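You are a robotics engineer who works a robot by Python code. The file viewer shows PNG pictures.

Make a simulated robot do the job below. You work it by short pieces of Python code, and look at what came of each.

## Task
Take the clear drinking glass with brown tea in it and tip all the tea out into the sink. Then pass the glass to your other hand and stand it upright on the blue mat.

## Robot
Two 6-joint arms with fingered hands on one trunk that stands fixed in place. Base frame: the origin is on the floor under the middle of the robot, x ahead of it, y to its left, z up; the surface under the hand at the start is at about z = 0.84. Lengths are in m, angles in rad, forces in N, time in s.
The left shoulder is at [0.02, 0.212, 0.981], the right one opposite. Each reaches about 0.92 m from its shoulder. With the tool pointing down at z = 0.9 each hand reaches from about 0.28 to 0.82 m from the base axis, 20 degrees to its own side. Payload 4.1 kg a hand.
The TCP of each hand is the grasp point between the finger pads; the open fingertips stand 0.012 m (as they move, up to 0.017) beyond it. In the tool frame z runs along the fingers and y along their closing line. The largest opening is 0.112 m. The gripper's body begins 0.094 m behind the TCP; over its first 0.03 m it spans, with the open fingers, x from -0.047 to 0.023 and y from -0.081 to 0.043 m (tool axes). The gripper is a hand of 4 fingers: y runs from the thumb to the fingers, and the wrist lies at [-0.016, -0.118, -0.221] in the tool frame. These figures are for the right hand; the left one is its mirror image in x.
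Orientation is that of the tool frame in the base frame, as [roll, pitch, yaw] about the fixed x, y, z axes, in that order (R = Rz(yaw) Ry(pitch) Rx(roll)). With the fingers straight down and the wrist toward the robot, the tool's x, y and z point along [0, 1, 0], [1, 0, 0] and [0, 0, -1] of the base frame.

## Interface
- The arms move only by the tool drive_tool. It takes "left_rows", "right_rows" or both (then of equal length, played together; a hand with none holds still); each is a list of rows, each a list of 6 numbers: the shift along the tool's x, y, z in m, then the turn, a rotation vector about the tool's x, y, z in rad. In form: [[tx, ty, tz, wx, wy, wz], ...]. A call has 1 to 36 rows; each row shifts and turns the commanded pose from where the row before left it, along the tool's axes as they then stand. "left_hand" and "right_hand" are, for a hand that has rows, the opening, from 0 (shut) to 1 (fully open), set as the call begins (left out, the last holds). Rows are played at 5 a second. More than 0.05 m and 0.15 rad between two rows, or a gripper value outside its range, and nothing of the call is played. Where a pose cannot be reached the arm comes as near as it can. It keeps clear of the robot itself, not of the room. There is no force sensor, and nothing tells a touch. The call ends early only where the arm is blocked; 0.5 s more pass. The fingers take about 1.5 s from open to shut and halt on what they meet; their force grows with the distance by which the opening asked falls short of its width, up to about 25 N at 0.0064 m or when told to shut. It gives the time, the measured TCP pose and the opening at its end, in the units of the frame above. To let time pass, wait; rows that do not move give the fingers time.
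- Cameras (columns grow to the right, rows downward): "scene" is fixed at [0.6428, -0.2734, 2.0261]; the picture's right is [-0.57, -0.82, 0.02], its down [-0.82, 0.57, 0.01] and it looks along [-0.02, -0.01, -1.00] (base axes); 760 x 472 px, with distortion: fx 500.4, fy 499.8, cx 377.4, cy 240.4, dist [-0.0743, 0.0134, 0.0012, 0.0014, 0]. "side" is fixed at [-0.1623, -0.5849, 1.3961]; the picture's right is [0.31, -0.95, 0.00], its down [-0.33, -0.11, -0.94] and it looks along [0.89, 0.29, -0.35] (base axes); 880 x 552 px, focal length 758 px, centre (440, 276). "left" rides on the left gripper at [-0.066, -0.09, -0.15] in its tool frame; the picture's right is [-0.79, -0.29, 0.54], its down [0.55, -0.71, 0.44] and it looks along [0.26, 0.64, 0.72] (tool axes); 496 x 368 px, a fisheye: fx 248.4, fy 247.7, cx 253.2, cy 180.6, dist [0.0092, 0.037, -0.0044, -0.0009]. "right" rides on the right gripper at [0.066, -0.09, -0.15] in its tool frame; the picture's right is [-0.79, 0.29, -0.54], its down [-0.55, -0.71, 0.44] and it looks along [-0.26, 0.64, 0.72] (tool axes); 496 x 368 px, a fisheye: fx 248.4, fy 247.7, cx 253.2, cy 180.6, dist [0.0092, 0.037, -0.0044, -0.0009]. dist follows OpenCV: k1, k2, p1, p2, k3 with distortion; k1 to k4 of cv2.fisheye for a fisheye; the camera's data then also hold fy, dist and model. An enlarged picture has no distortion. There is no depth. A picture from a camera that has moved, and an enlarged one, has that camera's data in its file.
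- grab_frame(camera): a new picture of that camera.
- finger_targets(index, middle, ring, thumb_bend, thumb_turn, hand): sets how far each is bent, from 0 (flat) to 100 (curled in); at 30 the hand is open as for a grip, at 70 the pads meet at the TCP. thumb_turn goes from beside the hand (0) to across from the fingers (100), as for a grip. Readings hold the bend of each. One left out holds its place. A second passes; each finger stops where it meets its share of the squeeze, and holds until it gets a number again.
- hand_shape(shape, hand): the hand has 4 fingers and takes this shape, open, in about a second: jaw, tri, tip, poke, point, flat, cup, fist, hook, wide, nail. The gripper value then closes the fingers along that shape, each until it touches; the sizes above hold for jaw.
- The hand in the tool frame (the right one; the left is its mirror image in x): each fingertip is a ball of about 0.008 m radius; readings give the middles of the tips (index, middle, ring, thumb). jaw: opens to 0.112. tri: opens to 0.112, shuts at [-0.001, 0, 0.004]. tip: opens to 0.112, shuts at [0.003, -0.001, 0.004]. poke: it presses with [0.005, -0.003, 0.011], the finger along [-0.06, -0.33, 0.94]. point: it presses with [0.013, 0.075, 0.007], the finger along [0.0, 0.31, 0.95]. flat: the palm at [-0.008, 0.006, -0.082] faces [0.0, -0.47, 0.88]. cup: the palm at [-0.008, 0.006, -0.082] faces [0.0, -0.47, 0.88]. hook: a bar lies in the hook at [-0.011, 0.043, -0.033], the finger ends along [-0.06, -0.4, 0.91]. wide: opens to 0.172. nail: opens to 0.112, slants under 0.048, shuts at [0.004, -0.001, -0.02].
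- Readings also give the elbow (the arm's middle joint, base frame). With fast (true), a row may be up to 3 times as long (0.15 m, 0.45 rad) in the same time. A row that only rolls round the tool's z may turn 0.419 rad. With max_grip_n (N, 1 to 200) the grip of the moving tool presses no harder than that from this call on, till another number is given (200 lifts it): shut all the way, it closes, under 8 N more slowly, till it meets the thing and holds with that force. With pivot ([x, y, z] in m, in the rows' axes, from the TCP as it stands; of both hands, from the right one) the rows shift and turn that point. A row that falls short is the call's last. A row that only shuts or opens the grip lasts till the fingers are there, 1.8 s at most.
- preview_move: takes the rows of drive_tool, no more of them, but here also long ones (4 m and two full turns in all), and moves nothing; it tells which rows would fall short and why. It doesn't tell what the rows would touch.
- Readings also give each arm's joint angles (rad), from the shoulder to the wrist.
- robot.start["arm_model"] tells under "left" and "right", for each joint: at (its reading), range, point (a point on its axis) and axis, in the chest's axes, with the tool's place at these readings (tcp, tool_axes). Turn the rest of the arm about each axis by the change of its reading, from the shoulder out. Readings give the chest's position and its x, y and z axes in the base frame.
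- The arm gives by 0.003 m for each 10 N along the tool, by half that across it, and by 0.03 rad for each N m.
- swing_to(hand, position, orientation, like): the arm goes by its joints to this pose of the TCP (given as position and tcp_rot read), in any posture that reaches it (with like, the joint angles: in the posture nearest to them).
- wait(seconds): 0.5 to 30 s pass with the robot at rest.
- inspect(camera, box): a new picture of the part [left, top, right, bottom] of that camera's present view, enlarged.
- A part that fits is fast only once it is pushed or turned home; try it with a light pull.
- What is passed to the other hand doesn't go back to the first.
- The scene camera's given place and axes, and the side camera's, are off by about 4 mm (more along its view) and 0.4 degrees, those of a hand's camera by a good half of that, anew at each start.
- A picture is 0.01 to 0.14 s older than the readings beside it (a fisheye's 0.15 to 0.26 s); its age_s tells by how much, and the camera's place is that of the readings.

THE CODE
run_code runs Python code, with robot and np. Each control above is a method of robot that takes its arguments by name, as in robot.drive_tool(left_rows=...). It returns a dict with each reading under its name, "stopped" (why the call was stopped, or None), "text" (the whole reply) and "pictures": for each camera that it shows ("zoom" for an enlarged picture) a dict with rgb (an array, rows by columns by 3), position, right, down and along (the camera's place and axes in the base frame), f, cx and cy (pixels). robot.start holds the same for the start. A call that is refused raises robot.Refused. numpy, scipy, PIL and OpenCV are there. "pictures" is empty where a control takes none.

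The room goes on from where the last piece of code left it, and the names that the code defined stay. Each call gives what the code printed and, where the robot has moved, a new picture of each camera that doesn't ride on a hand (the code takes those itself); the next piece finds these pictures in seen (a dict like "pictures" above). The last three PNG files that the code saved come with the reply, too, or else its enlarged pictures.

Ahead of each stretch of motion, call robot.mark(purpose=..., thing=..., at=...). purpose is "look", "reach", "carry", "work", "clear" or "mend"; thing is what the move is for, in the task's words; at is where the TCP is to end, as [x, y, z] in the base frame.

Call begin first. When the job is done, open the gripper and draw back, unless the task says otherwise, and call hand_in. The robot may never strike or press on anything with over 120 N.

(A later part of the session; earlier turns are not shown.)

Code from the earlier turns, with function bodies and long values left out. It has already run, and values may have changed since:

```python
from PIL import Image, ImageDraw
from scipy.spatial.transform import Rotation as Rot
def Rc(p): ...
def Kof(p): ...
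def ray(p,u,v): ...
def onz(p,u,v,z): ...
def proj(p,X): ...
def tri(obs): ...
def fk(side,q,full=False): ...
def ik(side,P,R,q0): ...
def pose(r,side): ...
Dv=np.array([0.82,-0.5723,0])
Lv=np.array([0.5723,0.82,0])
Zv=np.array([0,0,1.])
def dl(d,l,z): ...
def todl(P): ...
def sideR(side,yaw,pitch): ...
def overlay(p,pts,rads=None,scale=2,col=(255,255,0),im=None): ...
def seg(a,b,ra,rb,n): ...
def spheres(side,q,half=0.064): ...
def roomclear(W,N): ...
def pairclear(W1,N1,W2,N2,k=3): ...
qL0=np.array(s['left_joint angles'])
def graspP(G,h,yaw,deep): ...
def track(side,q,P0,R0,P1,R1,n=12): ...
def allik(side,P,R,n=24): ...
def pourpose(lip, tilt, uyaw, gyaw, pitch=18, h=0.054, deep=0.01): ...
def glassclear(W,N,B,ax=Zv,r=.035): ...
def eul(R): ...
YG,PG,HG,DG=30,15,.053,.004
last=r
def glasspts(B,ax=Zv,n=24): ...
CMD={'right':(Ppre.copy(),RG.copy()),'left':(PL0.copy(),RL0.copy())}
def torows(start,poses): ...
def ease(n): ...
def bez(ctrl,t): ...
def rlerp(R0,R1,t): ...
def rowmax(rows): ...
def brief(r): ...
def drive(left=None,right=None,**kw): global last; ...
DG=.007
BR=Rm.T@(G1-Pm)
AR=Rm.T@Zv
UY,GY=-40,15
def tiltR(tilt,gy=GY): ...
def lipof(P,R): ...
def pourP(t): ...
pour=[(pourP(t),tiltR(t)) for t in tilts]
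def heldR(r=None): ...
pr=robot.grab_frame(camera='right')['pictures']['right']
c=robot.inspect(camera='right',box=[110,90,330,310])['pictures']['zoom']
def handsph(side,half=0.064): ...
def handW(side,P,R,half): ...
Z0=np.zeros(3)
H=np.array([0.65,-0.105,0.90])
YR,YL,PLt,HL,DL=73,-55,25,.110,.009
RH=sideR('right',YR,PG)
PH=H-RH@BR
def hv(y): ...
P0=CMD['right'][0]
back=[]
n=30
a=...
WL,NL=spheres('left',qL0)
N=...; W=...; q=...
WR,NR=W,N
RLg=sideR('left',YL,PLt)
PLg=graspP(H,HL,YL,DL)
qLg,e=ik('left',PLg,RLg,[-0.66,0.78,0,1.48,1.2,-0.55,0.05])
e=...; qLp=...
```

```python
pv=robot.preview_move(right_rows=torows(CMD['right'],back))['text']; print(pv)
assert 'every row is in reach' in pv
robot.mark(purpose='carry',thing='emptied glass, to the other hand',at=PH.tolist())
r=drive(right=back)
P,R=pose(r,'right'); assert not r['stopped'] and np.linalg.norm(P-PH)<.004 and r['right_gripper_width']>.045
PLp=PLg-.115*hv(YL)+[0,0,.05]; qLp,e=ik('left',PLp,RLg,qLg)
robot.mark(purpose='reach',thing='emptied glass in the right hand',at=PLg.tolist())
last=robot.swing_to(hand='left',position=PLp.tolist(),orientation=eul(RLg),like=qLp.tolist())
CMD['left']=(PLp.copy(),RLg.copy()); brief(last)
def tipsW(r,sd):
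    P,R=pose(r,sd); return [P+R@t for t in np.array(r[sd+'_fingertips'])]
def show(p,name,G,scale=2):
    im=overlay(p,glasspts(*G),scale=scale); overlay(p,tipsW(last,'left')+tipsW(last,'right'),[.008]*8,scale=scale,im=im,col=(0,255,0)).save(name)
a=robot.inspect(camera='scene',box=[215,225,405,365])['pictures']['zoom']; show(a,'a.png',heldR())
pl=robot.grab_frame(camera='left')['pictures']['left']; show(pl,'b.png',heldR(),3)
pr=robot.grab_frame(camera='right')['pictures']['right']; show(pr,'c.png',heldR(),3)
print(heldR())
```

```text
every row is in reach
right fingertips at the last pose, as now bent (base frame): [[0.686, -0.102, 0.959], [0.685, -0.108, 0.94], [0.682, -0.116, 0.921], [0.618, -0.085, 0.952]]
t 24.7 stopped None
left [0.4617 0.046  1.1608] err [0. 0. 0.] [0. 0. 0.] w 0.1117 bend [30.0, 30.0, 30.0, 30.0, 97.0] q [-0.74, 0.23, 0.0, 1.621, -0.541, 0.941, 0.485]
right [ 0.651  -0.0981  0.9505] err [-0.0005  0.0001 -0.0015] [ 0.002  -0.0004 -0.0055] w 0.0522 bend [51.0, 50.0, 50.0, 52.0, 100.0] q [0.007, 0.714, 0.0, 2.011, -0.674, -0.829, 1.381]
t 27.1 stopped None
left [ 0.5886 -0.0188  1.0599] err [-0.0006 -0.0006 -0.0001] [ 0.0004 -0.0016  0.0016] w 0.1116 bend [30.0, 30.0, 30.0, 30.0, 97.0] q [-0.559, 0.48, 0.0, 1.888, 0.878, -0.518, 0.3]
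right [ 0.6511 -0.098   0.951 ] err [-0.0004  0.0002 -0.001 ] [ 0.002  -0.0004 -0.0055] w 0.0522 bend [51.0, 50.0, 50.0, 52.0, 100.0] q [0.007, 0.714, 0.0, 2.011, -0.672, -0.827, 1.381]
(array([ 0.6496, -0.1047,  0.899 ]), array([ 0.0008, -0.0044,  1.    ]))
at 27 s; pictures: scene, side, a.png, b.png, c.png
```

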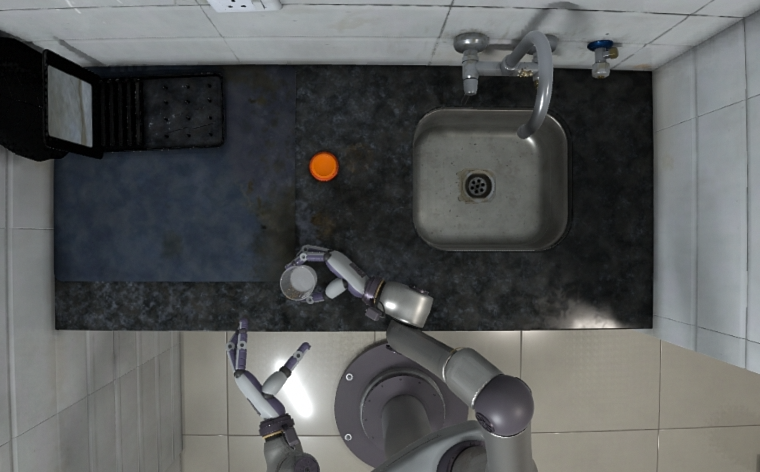

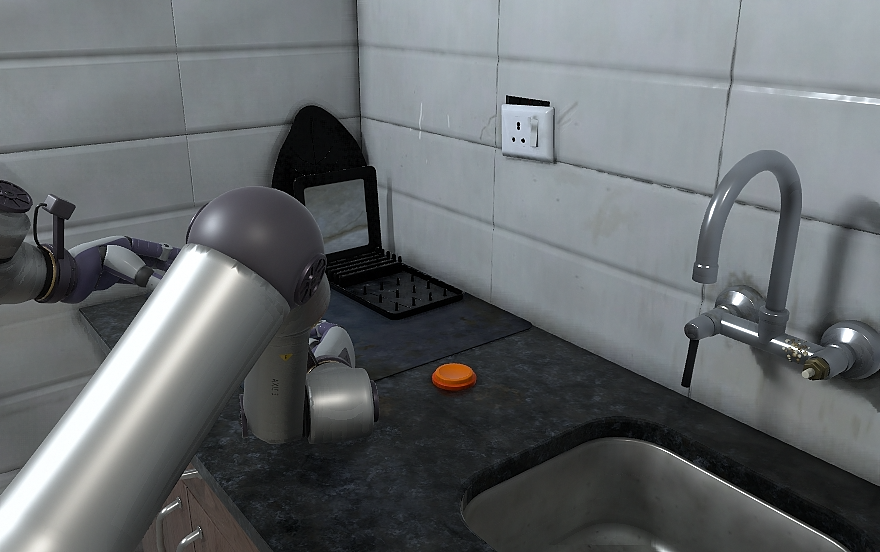

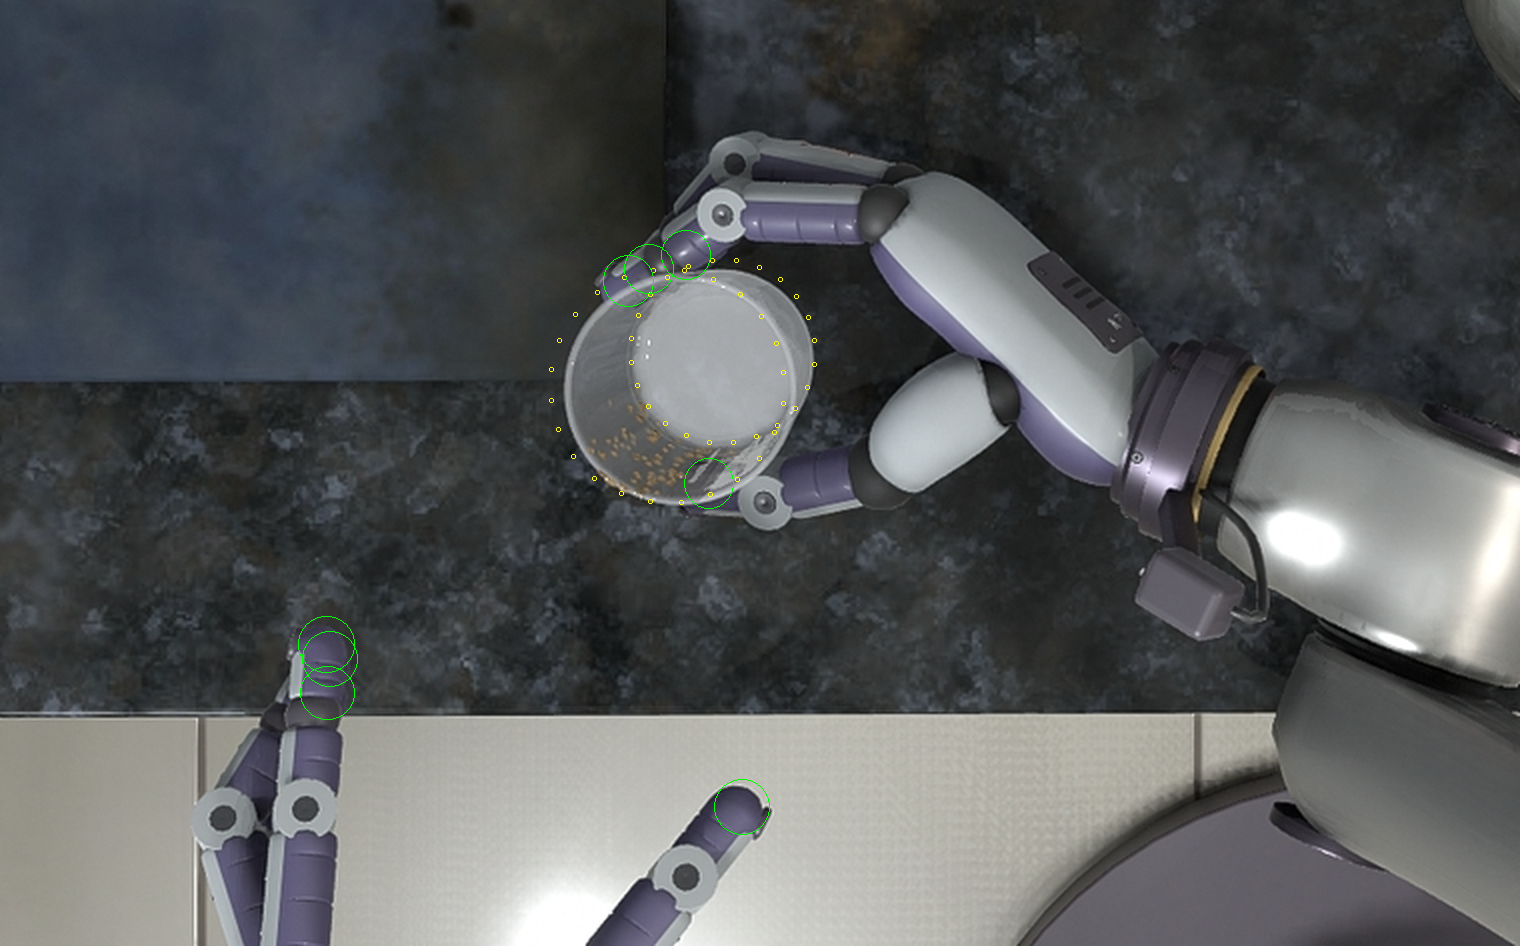

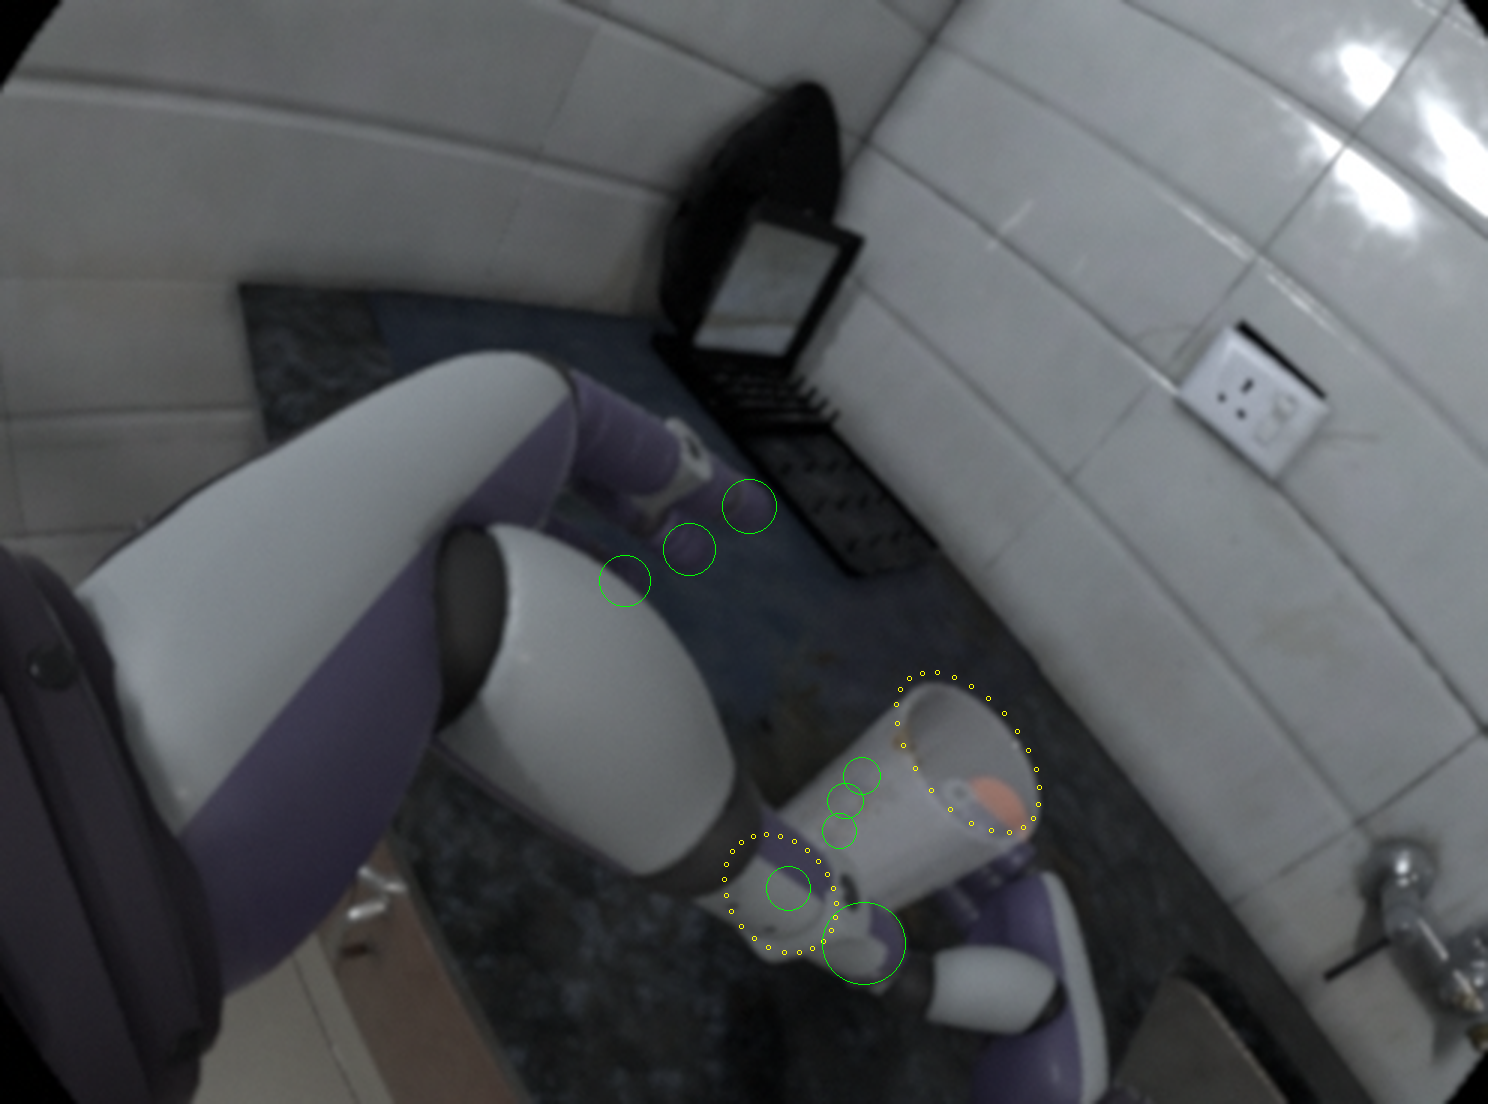

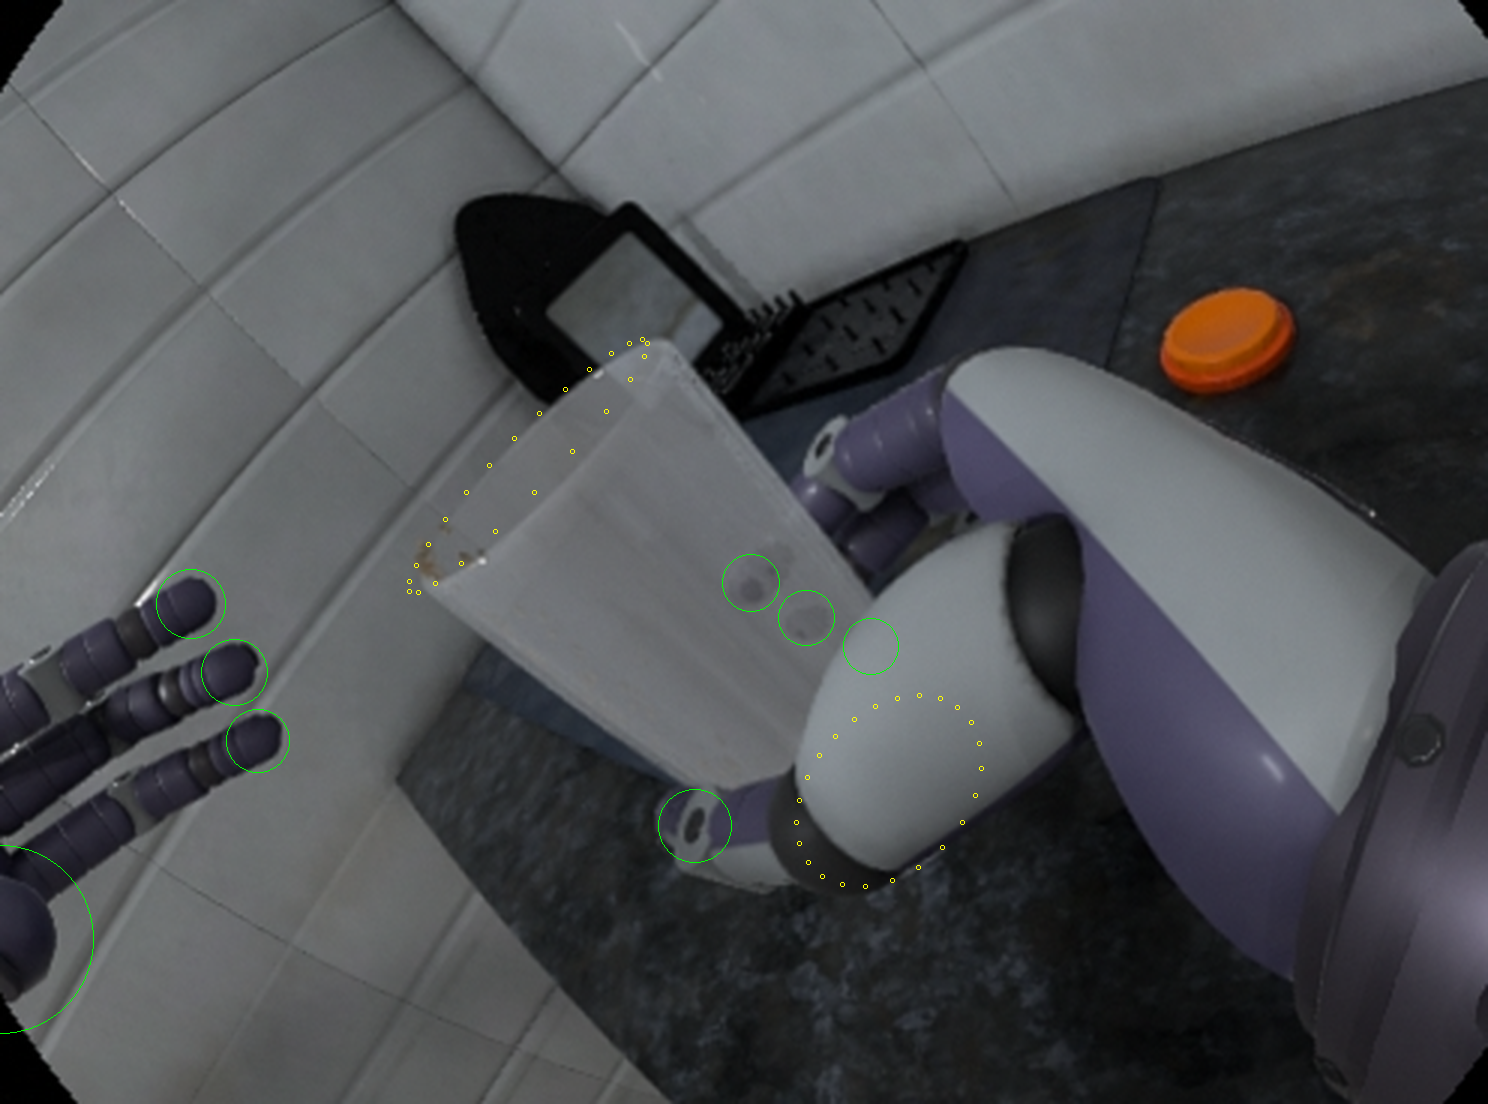

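```python
B,A=heldR(); B2=B-.0013*Lv; A2=A-.028*Lv+.008*Dv; A2/=np.linalg.norm(A2)
zr=robot.inspect(camera='right',box=[120,90,320,290])['pictures']['zoom']; show(zr,'a.png',(B2,A2),2)
zl=robot.inspect(camera='left',box=[230,200,370,340])['pictures']['zoom']; show(zl,'b.png',(B2,A2),2)
zs=robot.inspect(camera='scene',box=[255,235,365,315])['pictures']['zoom']; show(zs,'c.png',(B2,A2),2)
```

```text
at 27 s; pictures: a.png, b.png, c.png
```

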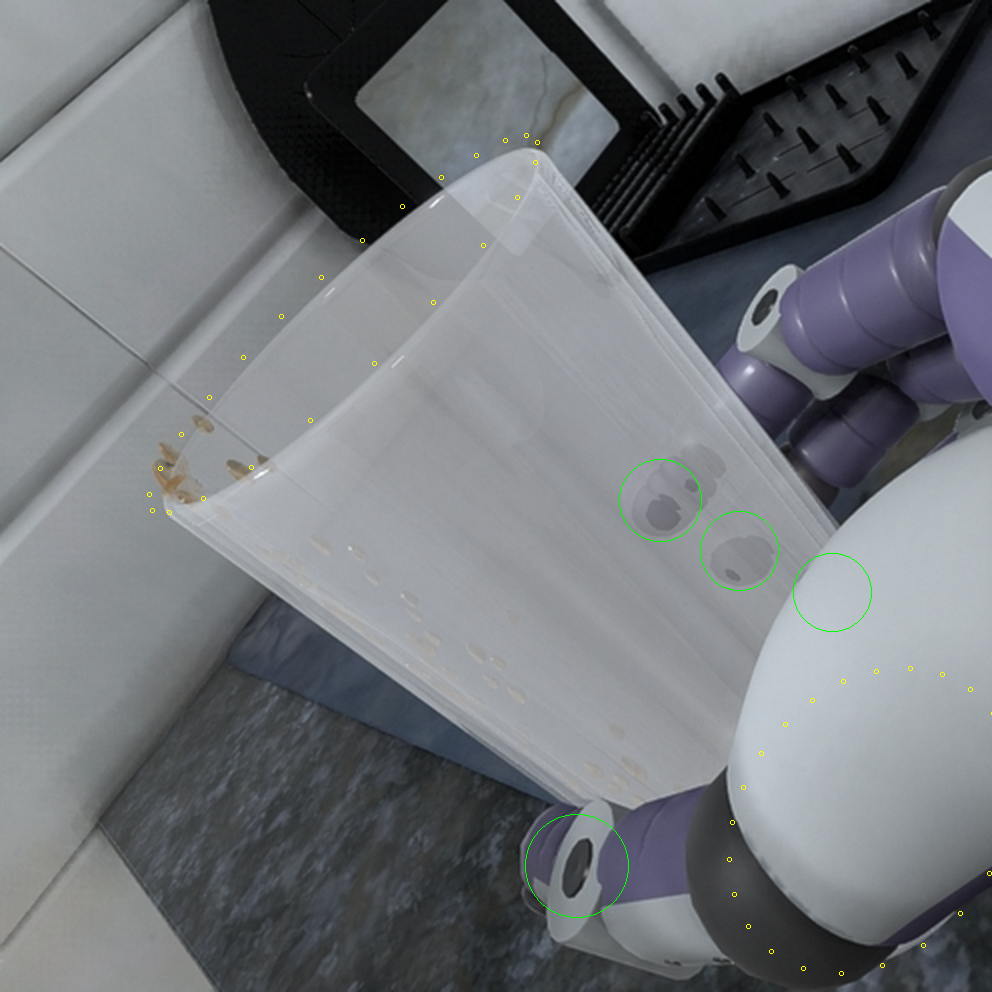

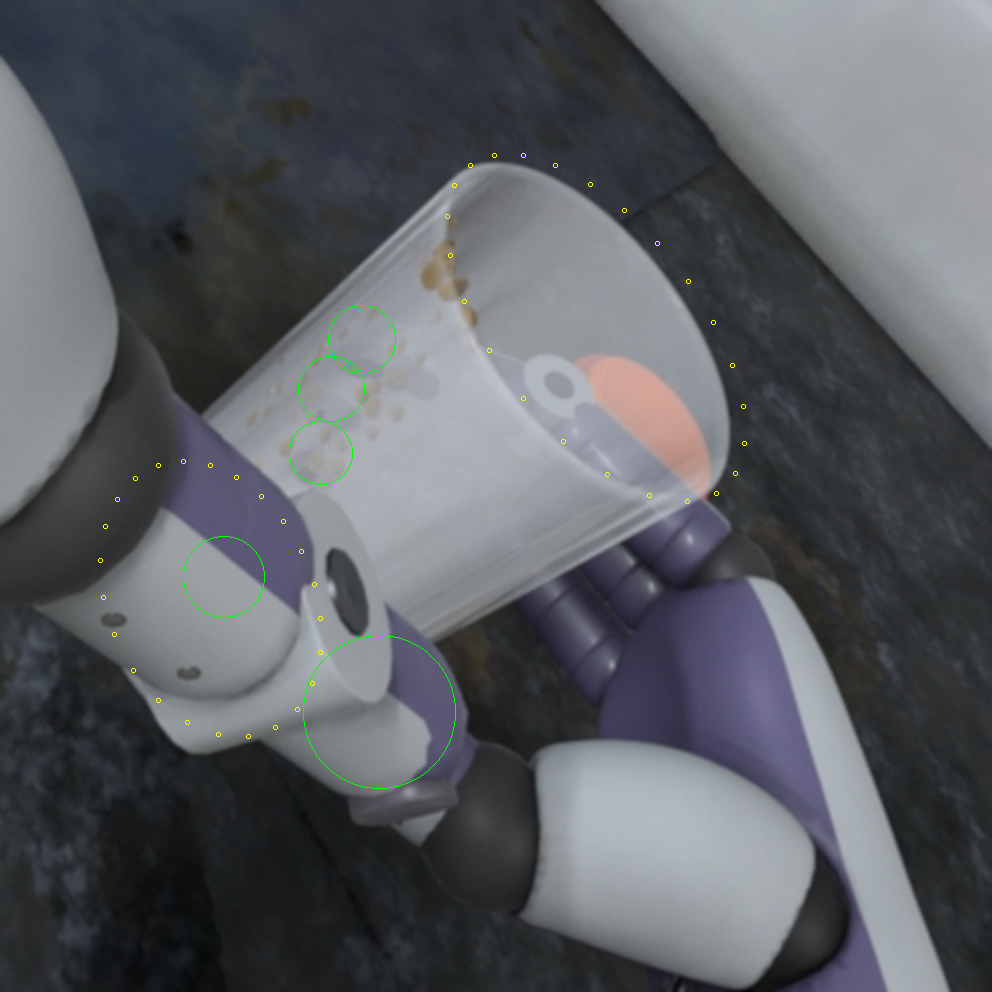

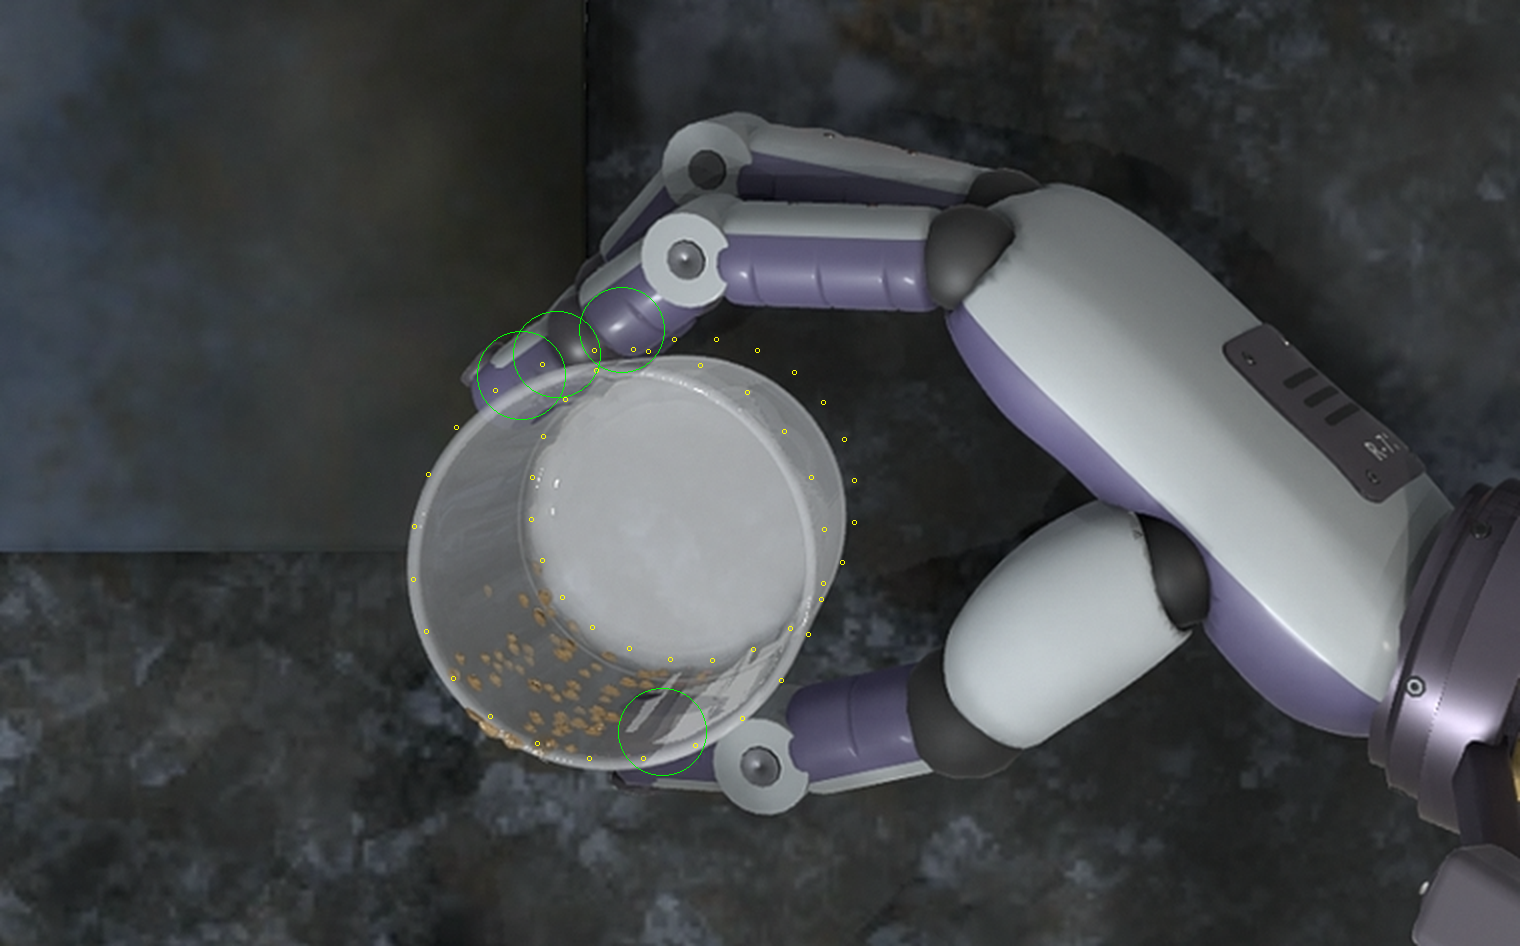

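```python
B2=B2-[0,0,.002]
def align(a,b):
    v=np.cross(a,b); return Rot.from_rotvec(v/np.linalg.norm(v)*np.arccos(a@b)).as_matrix()
Rt=align(Zv,A2)
PLg2=B2+Rt@graspP(Z0,.111,YL,DL); RLg2=Rt@RLg
path=[(bez([PLp,PLg2-.05*hv(YL)+[0,0,.018],PLg2],t),rlerp(RLg,RLg2,t)) for t in ease(8)]
WR,NR=handW('right',*pose(last,'right'),.036)
for P,R in path: 
    W,N=handW('left',P,R,.064); print(P,pairclear(WR,NR,W,N,2),glassclear(W,N,B2,A2))
print('closed',pairclear(WR,NR,*handW('left',PLg2,RLg2,.039),3))
assert min(pairclear(WR,NR,*handW('left',P,R,.064),1)[0][1] for P,R in path)>.008
robot.mark(purpose='reach',thing='emptied glass in the right hand',at=PLg2.tolist())
r=drive(left=path)
P,R=pose(r,'left')
if not r['stopped'] and np.linalg.norm(P-PLg2)<.004:
    r=drive(left=[CMD['left']],left_hand=0,max_grip_n=20)
print(r['left_fingertips'],r['right_fingertips'])
zr=robot.inspect(camera='right',box=[100,80,320,300])['pictures']['zoom']; show(zr,'a.png',(B2,A2),2)
zl=robot.grab_frame(camera='left')['pictures']['left']; show(zl,'b.png',(B2,A2),3)
zs=robot.inspect(camera='scene',box=[225,235,375,340])['pictures']['zoom']; show(zs,'c.png',(B2,A2),2)
```

```text
[ 0.5922 -0.0231  1.0571] [(('thumb', 'thumb'), 0.1), (('cam', 'thumb'), 0.103)] (0.076, 'thumb')
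[ 0.6    -0.0357  1.0497] [(('thumb', 'thumb'), 0.085), (('cam', 'thumb'), 0.093)] (0.062, 'thumb')
[ 0.6108 -0.0529  1.0399] [(('thumb', 'thumb'), 0.064), (('cam', 'thumb'), 0.081)] (0.046, 'thumb')
[ 0.6228 -0.0715  1.0298] [(('thumb', 'thumb'), 0.044), (('palm', 'thumb'), 0.064)] (0.031, 'thumb')
[ 0.6343 -0.0891  1.0207] [(('thumb', 'thumb'), 0.028), (('palm', 'thumb'), 0.044)] (0.022, 'thumb')
[ 0.6439 -0.1034  1.0137] [(('thumb', 'thumb'), 0.017), (('palm', 'thumb'), 0.027)] (0.015, 'thumb')
[ 0.6506 -0.1131  1.0093] [(('thumb', 'thumb'), 0.012), (('palm', 'thumb'), 0.017)] (0.008, 'index')
[ 0.6531 -0.1166  1.0077] [(('thumb', 'thumb'), 0.01), (('palm', 'thumb'), 0.013)] (0.006, 'index')
closed [(('index', 'ring'), 0.014), (('thumb', 'thumb'), 0.022), (('index', 'middle'), 0.023)]
t 29.2 stopped None
left [ 0.6527 -0.1163  1.0079] err [-0.0004  0.0003  0.0002] [ 0.0002  0.0026 -0.0062] w 0.1116 bend [30.0, 30.0, 30.0, 30.0, 97.0] q [-0.611, 0.812, 0.0, 1.529, 1.004, -0.536, 0.171]
right [ 0.6511 -0.0981  0.951 ] err [-0.0004  0.0001 -0.001 ] [ 0.0045  0.0009 -0.0048] w 0.0522 bend [51.0, 50.0, 50.0, 52.0, 100.0] q [0.007, 0.714, 0.0, 2.011, -0.674, -0.829, 1.381]
t 31.5 stopped None
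left [ 0.6526 -0.1162  1.0079] err [-0.0005  0.0004  0.0002] [ 0.0011  0.0011 -0.0066] w 0.0642 bend [47.0, 47.0, 48.0, 47.0, 99.0] q [-0.613, 0.812, 0.0, 1.529, 1.002, -0.538, 0.173]
right [ 0.6511 -0.0973  0.9512] err [-0.0004  0.0009 -0.0008] [ 0.0016  0.0018 -0.0048] w 0.0518 bend [52.0, 51.0, 50.0, 53.0, 100.0] q [0.007, 0.714, 0.0, 2.011, -0.674, -0.827, 1.381]
[[-0.0097, 0.0388, 0.0044], [0.0112, 0.0392, 0.0043], [0.0329, 0.0394, -0.0004], [0.0, -0.0413, 0.0034]] [[0.009, 0.0325, 0.0039], [-0.0113, 0.0346, 0.0039], [-0.0314, 0.0355, 0.0], [0.0, -0.0358, 0.0036]]
at 32 s; pictures: scene, side, a.png, b.png, c.png
```

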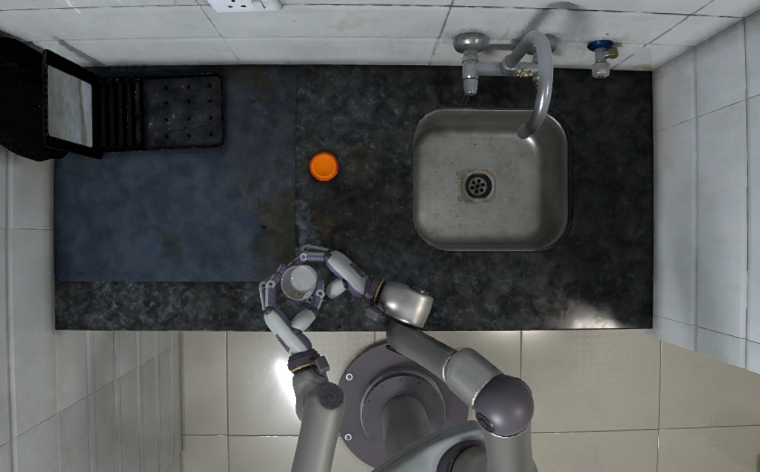

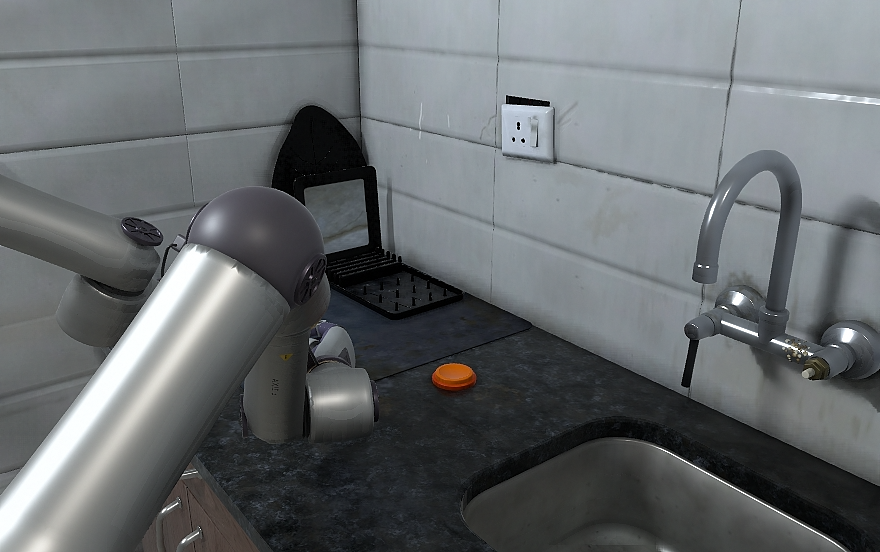

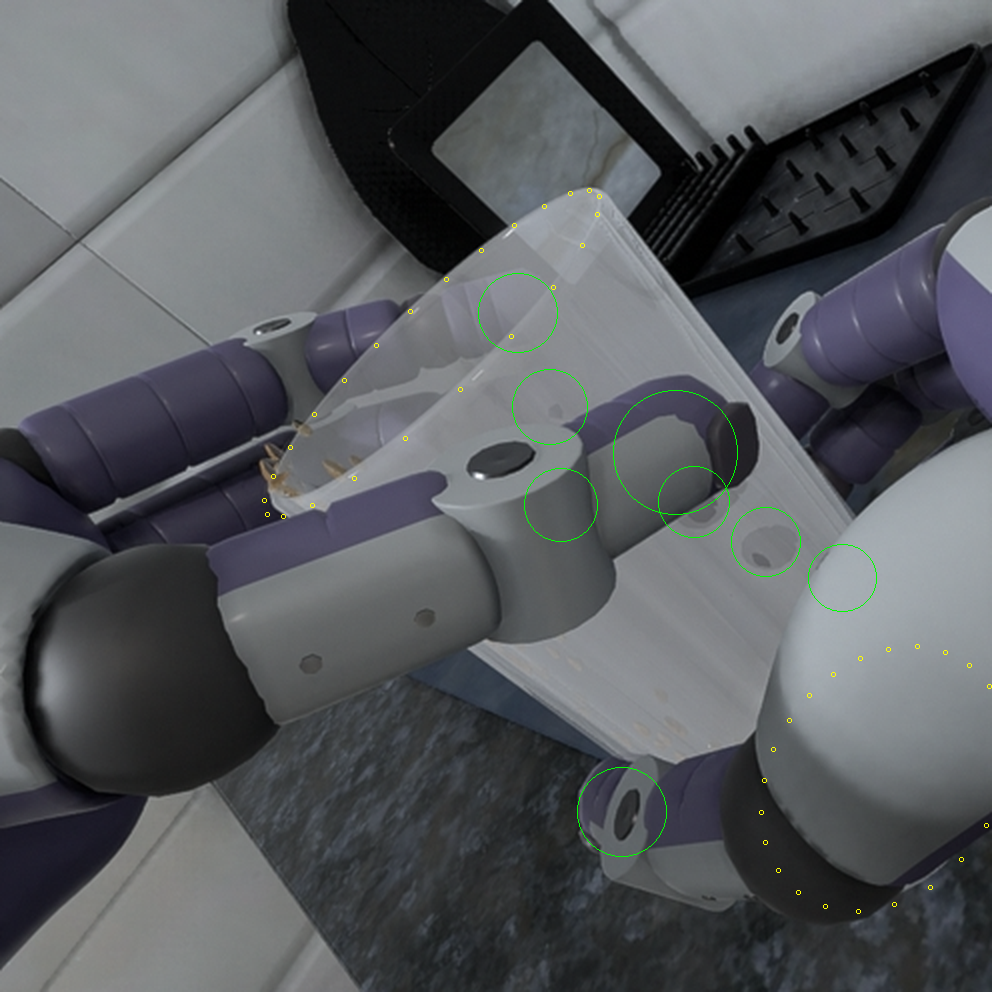

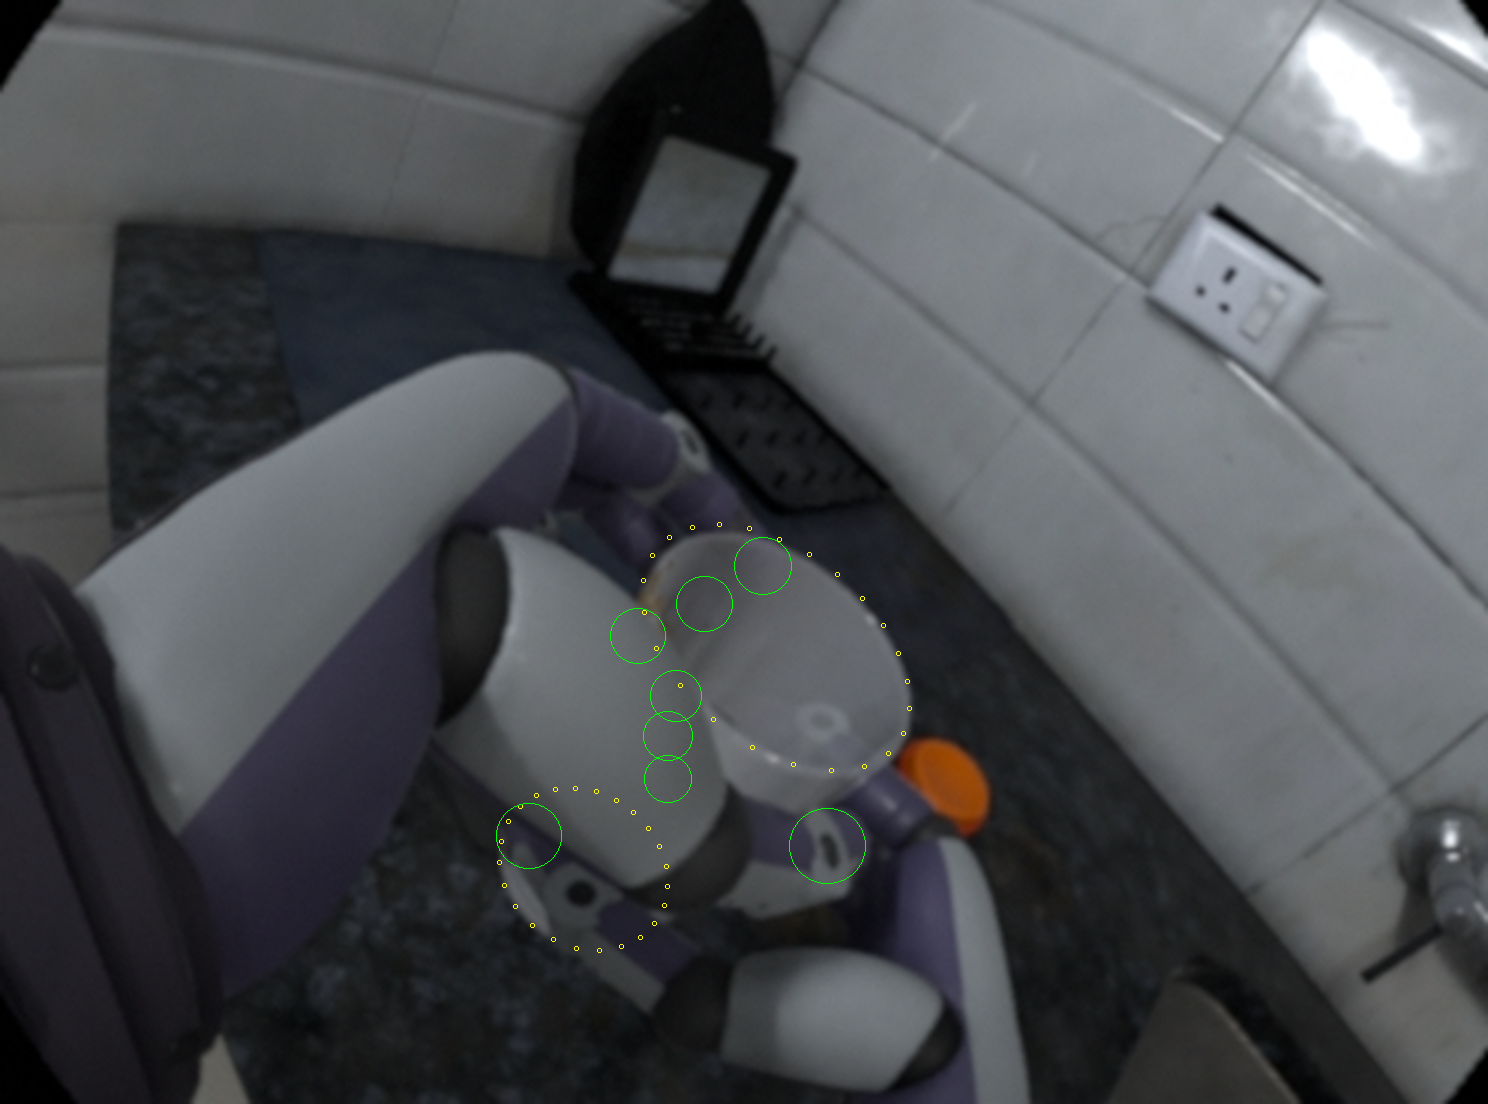

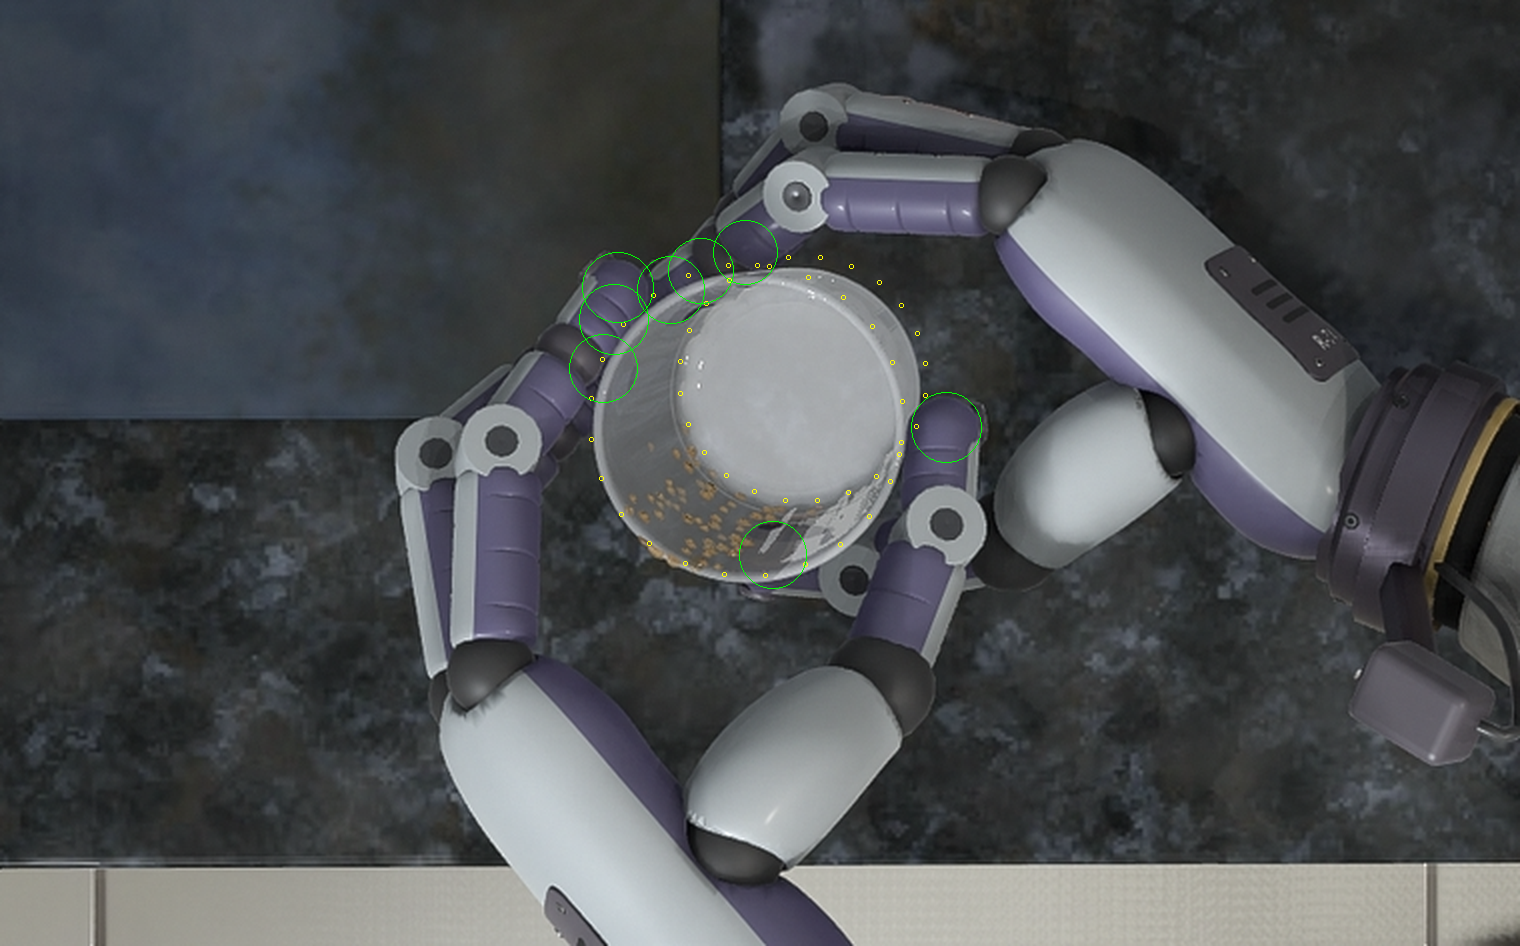

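```python
Pl,Rl=pose(last,'left'); BL=Rl.T@(B2-Pl); AL=Rl.T@A2
def heldL(r=None):
    P,R=pose(r or last,'left'); return P+R@BL,R@AL
Pr0,Rr0=CMD['right']
Pend=Pr0-.17*hv(YR)+[-.02,0,.02]; Rend=sideR('right',YR-8,PG)
path=[(bez([Pr0,Pr0-.09*hv(YR),Pend],t),rlerp(Rr0,Rend,max(0,(t-.3)/.7))) for t in ease(8)]
WL,NL=spheres('left',last['left_joint angles'],.04); q=np.array(last['right_joint angles']); ok=True
for P,R in path:
    q,e=ik('right',P,R,q); W,N=spheres('right',q); pc=pairclear(W,N,WL,NL,1); print(P,q.round(2),pc,glassclear(W,N,B2,A2,.033),roomclear(W,N)['counter']); ok&=pc[0][1]>.008 and e<1e-3
assert ok
robot.mark(purpose='clear',thing='emptied glass, now in the left hand',at=Pend.tolist())
r=drive(right=[CMD['right']],right_hand=1)
assert r['right_gripper_width']>.1 and r['left_gripper_width']>.055
r=drive(right=path)
zr=robot.inspect(camera='right',box=[90,170,290,368])['pictures']['zoom']; show(zr,'a.png',heldL(),2)
zs=robot.inspect(camera='scene',box=[225,235,375,340])['pictures']['zoom']; show(zs,'c.png',heldL(),2)
```

```text
[ 0.6492 -0.1056  0.9521] [ 0.03  0.71  0.    2.02 -0.7  -0.83  1.39] [(('thumb', 'thumb'), 0.024)] (0.012, 'index') (0.068, 'ring')
[ 0.6428 -0.1249  0.9525] [ 0.07  0.68  0.    2.04 -0.76 -0.84  1.41] [(('thumb', 'thumb'), 0.033)] (0.022, 'index') (0.068, 'ring')
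[ 0.6331 -0.1517  0.954 ] [ 0.13  0.65  0.    2.07 -0.83 -0.86  1.44] [(('thumb', 'thumb'), 0.042)] (0.032, 'index') (0.07, 'ring')
[ 0.6209 -0.1819  0.957 ] [ 0.19  0.61  0.    2.11 -0.84 -0.88  1.43] [(('thumb', 'thumb'), 0.055)] (0.054, 'index') (0.073, 'ring')
[ 0.6075 -0.2114  0.9614] [ 0.25  0.56  0.    2.16 -0.87 -0.89  1.43] [(('thumb', 'thumb'), 0.072)] (0.081, 'index') (0.077, 'ring')
[ 0.5949 -0.2367  0.9663] [ 0.3   0.52  0.    2.19 -0.89 -0.9   1.44] [(('thumb', 'thumb'), 0.091)] (0.106, 'index') (0.082, 'ring')
[ 0.5855 -0.2542  0.9703] [ 0.34  0.49  0.    2.22 -0.91 -0.91  1.45] [(('thumb', 'thumb'), 0.106)] (0.124, 'index') (0.086, 'ring')
[ 0.5818 -0.2608  0.972 ] [ 0.35  0.47  0.    2.22 -0.91 -0.91  1.45] [(('thumb', 'thumb'), 0.112)] (0.132, 'thumb') (0.088, 'ring')
t 33.3 stopped None
left [ 0.6529 -0.1169  1.0076] err [-0.0002 -0.0003 -0.0001] [-0.0032  0.0005 -0.0052] w 0.0565 bend [51.0, 49.0, 49.0, 51.0, 100.0] q [-0.611, 0.815, 0.0, 1.529, 0.998, -0.539, 0.178]
right [ 0.6512 -0.0973  0.9511] err [-0.0003  0.0009 -0.0009] [ 0.0016  0.0018 -0.0048] w 0.1116 bend [30.0, 30.0, 30.0, 30.0, 97.0] q [0.007, 0.714, 0.0, 2.011, -0.672, -0.827, 1.381]
t 35.3 stopped None
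left [ 0.6529 -0.1169  1.0077] err [-0.0002 -0.0003 -0.    ] [-0.0032  0.0005 -0.0052] w 0.0565 bend [51.0, 49.0, 49.0, 51.0, 100.0] q [-0.611, 0.815, 0.0, 1.529, 0.998, -0.539, 0.18]
right [ 0.5807 -0.2614  0.9714] err [-0.0011 -0.0006 -0.0006] [-0.0026 -0.001   0.0002] w 0.1116 bend [30.0, 30.0, 30.0, 30.0, 97.0] q [0.354, 0.475, 0.0, 2.227, -0.916, -0.916, 1.447]
at 35 s; pictures: scene, side, a.png, c.png
```

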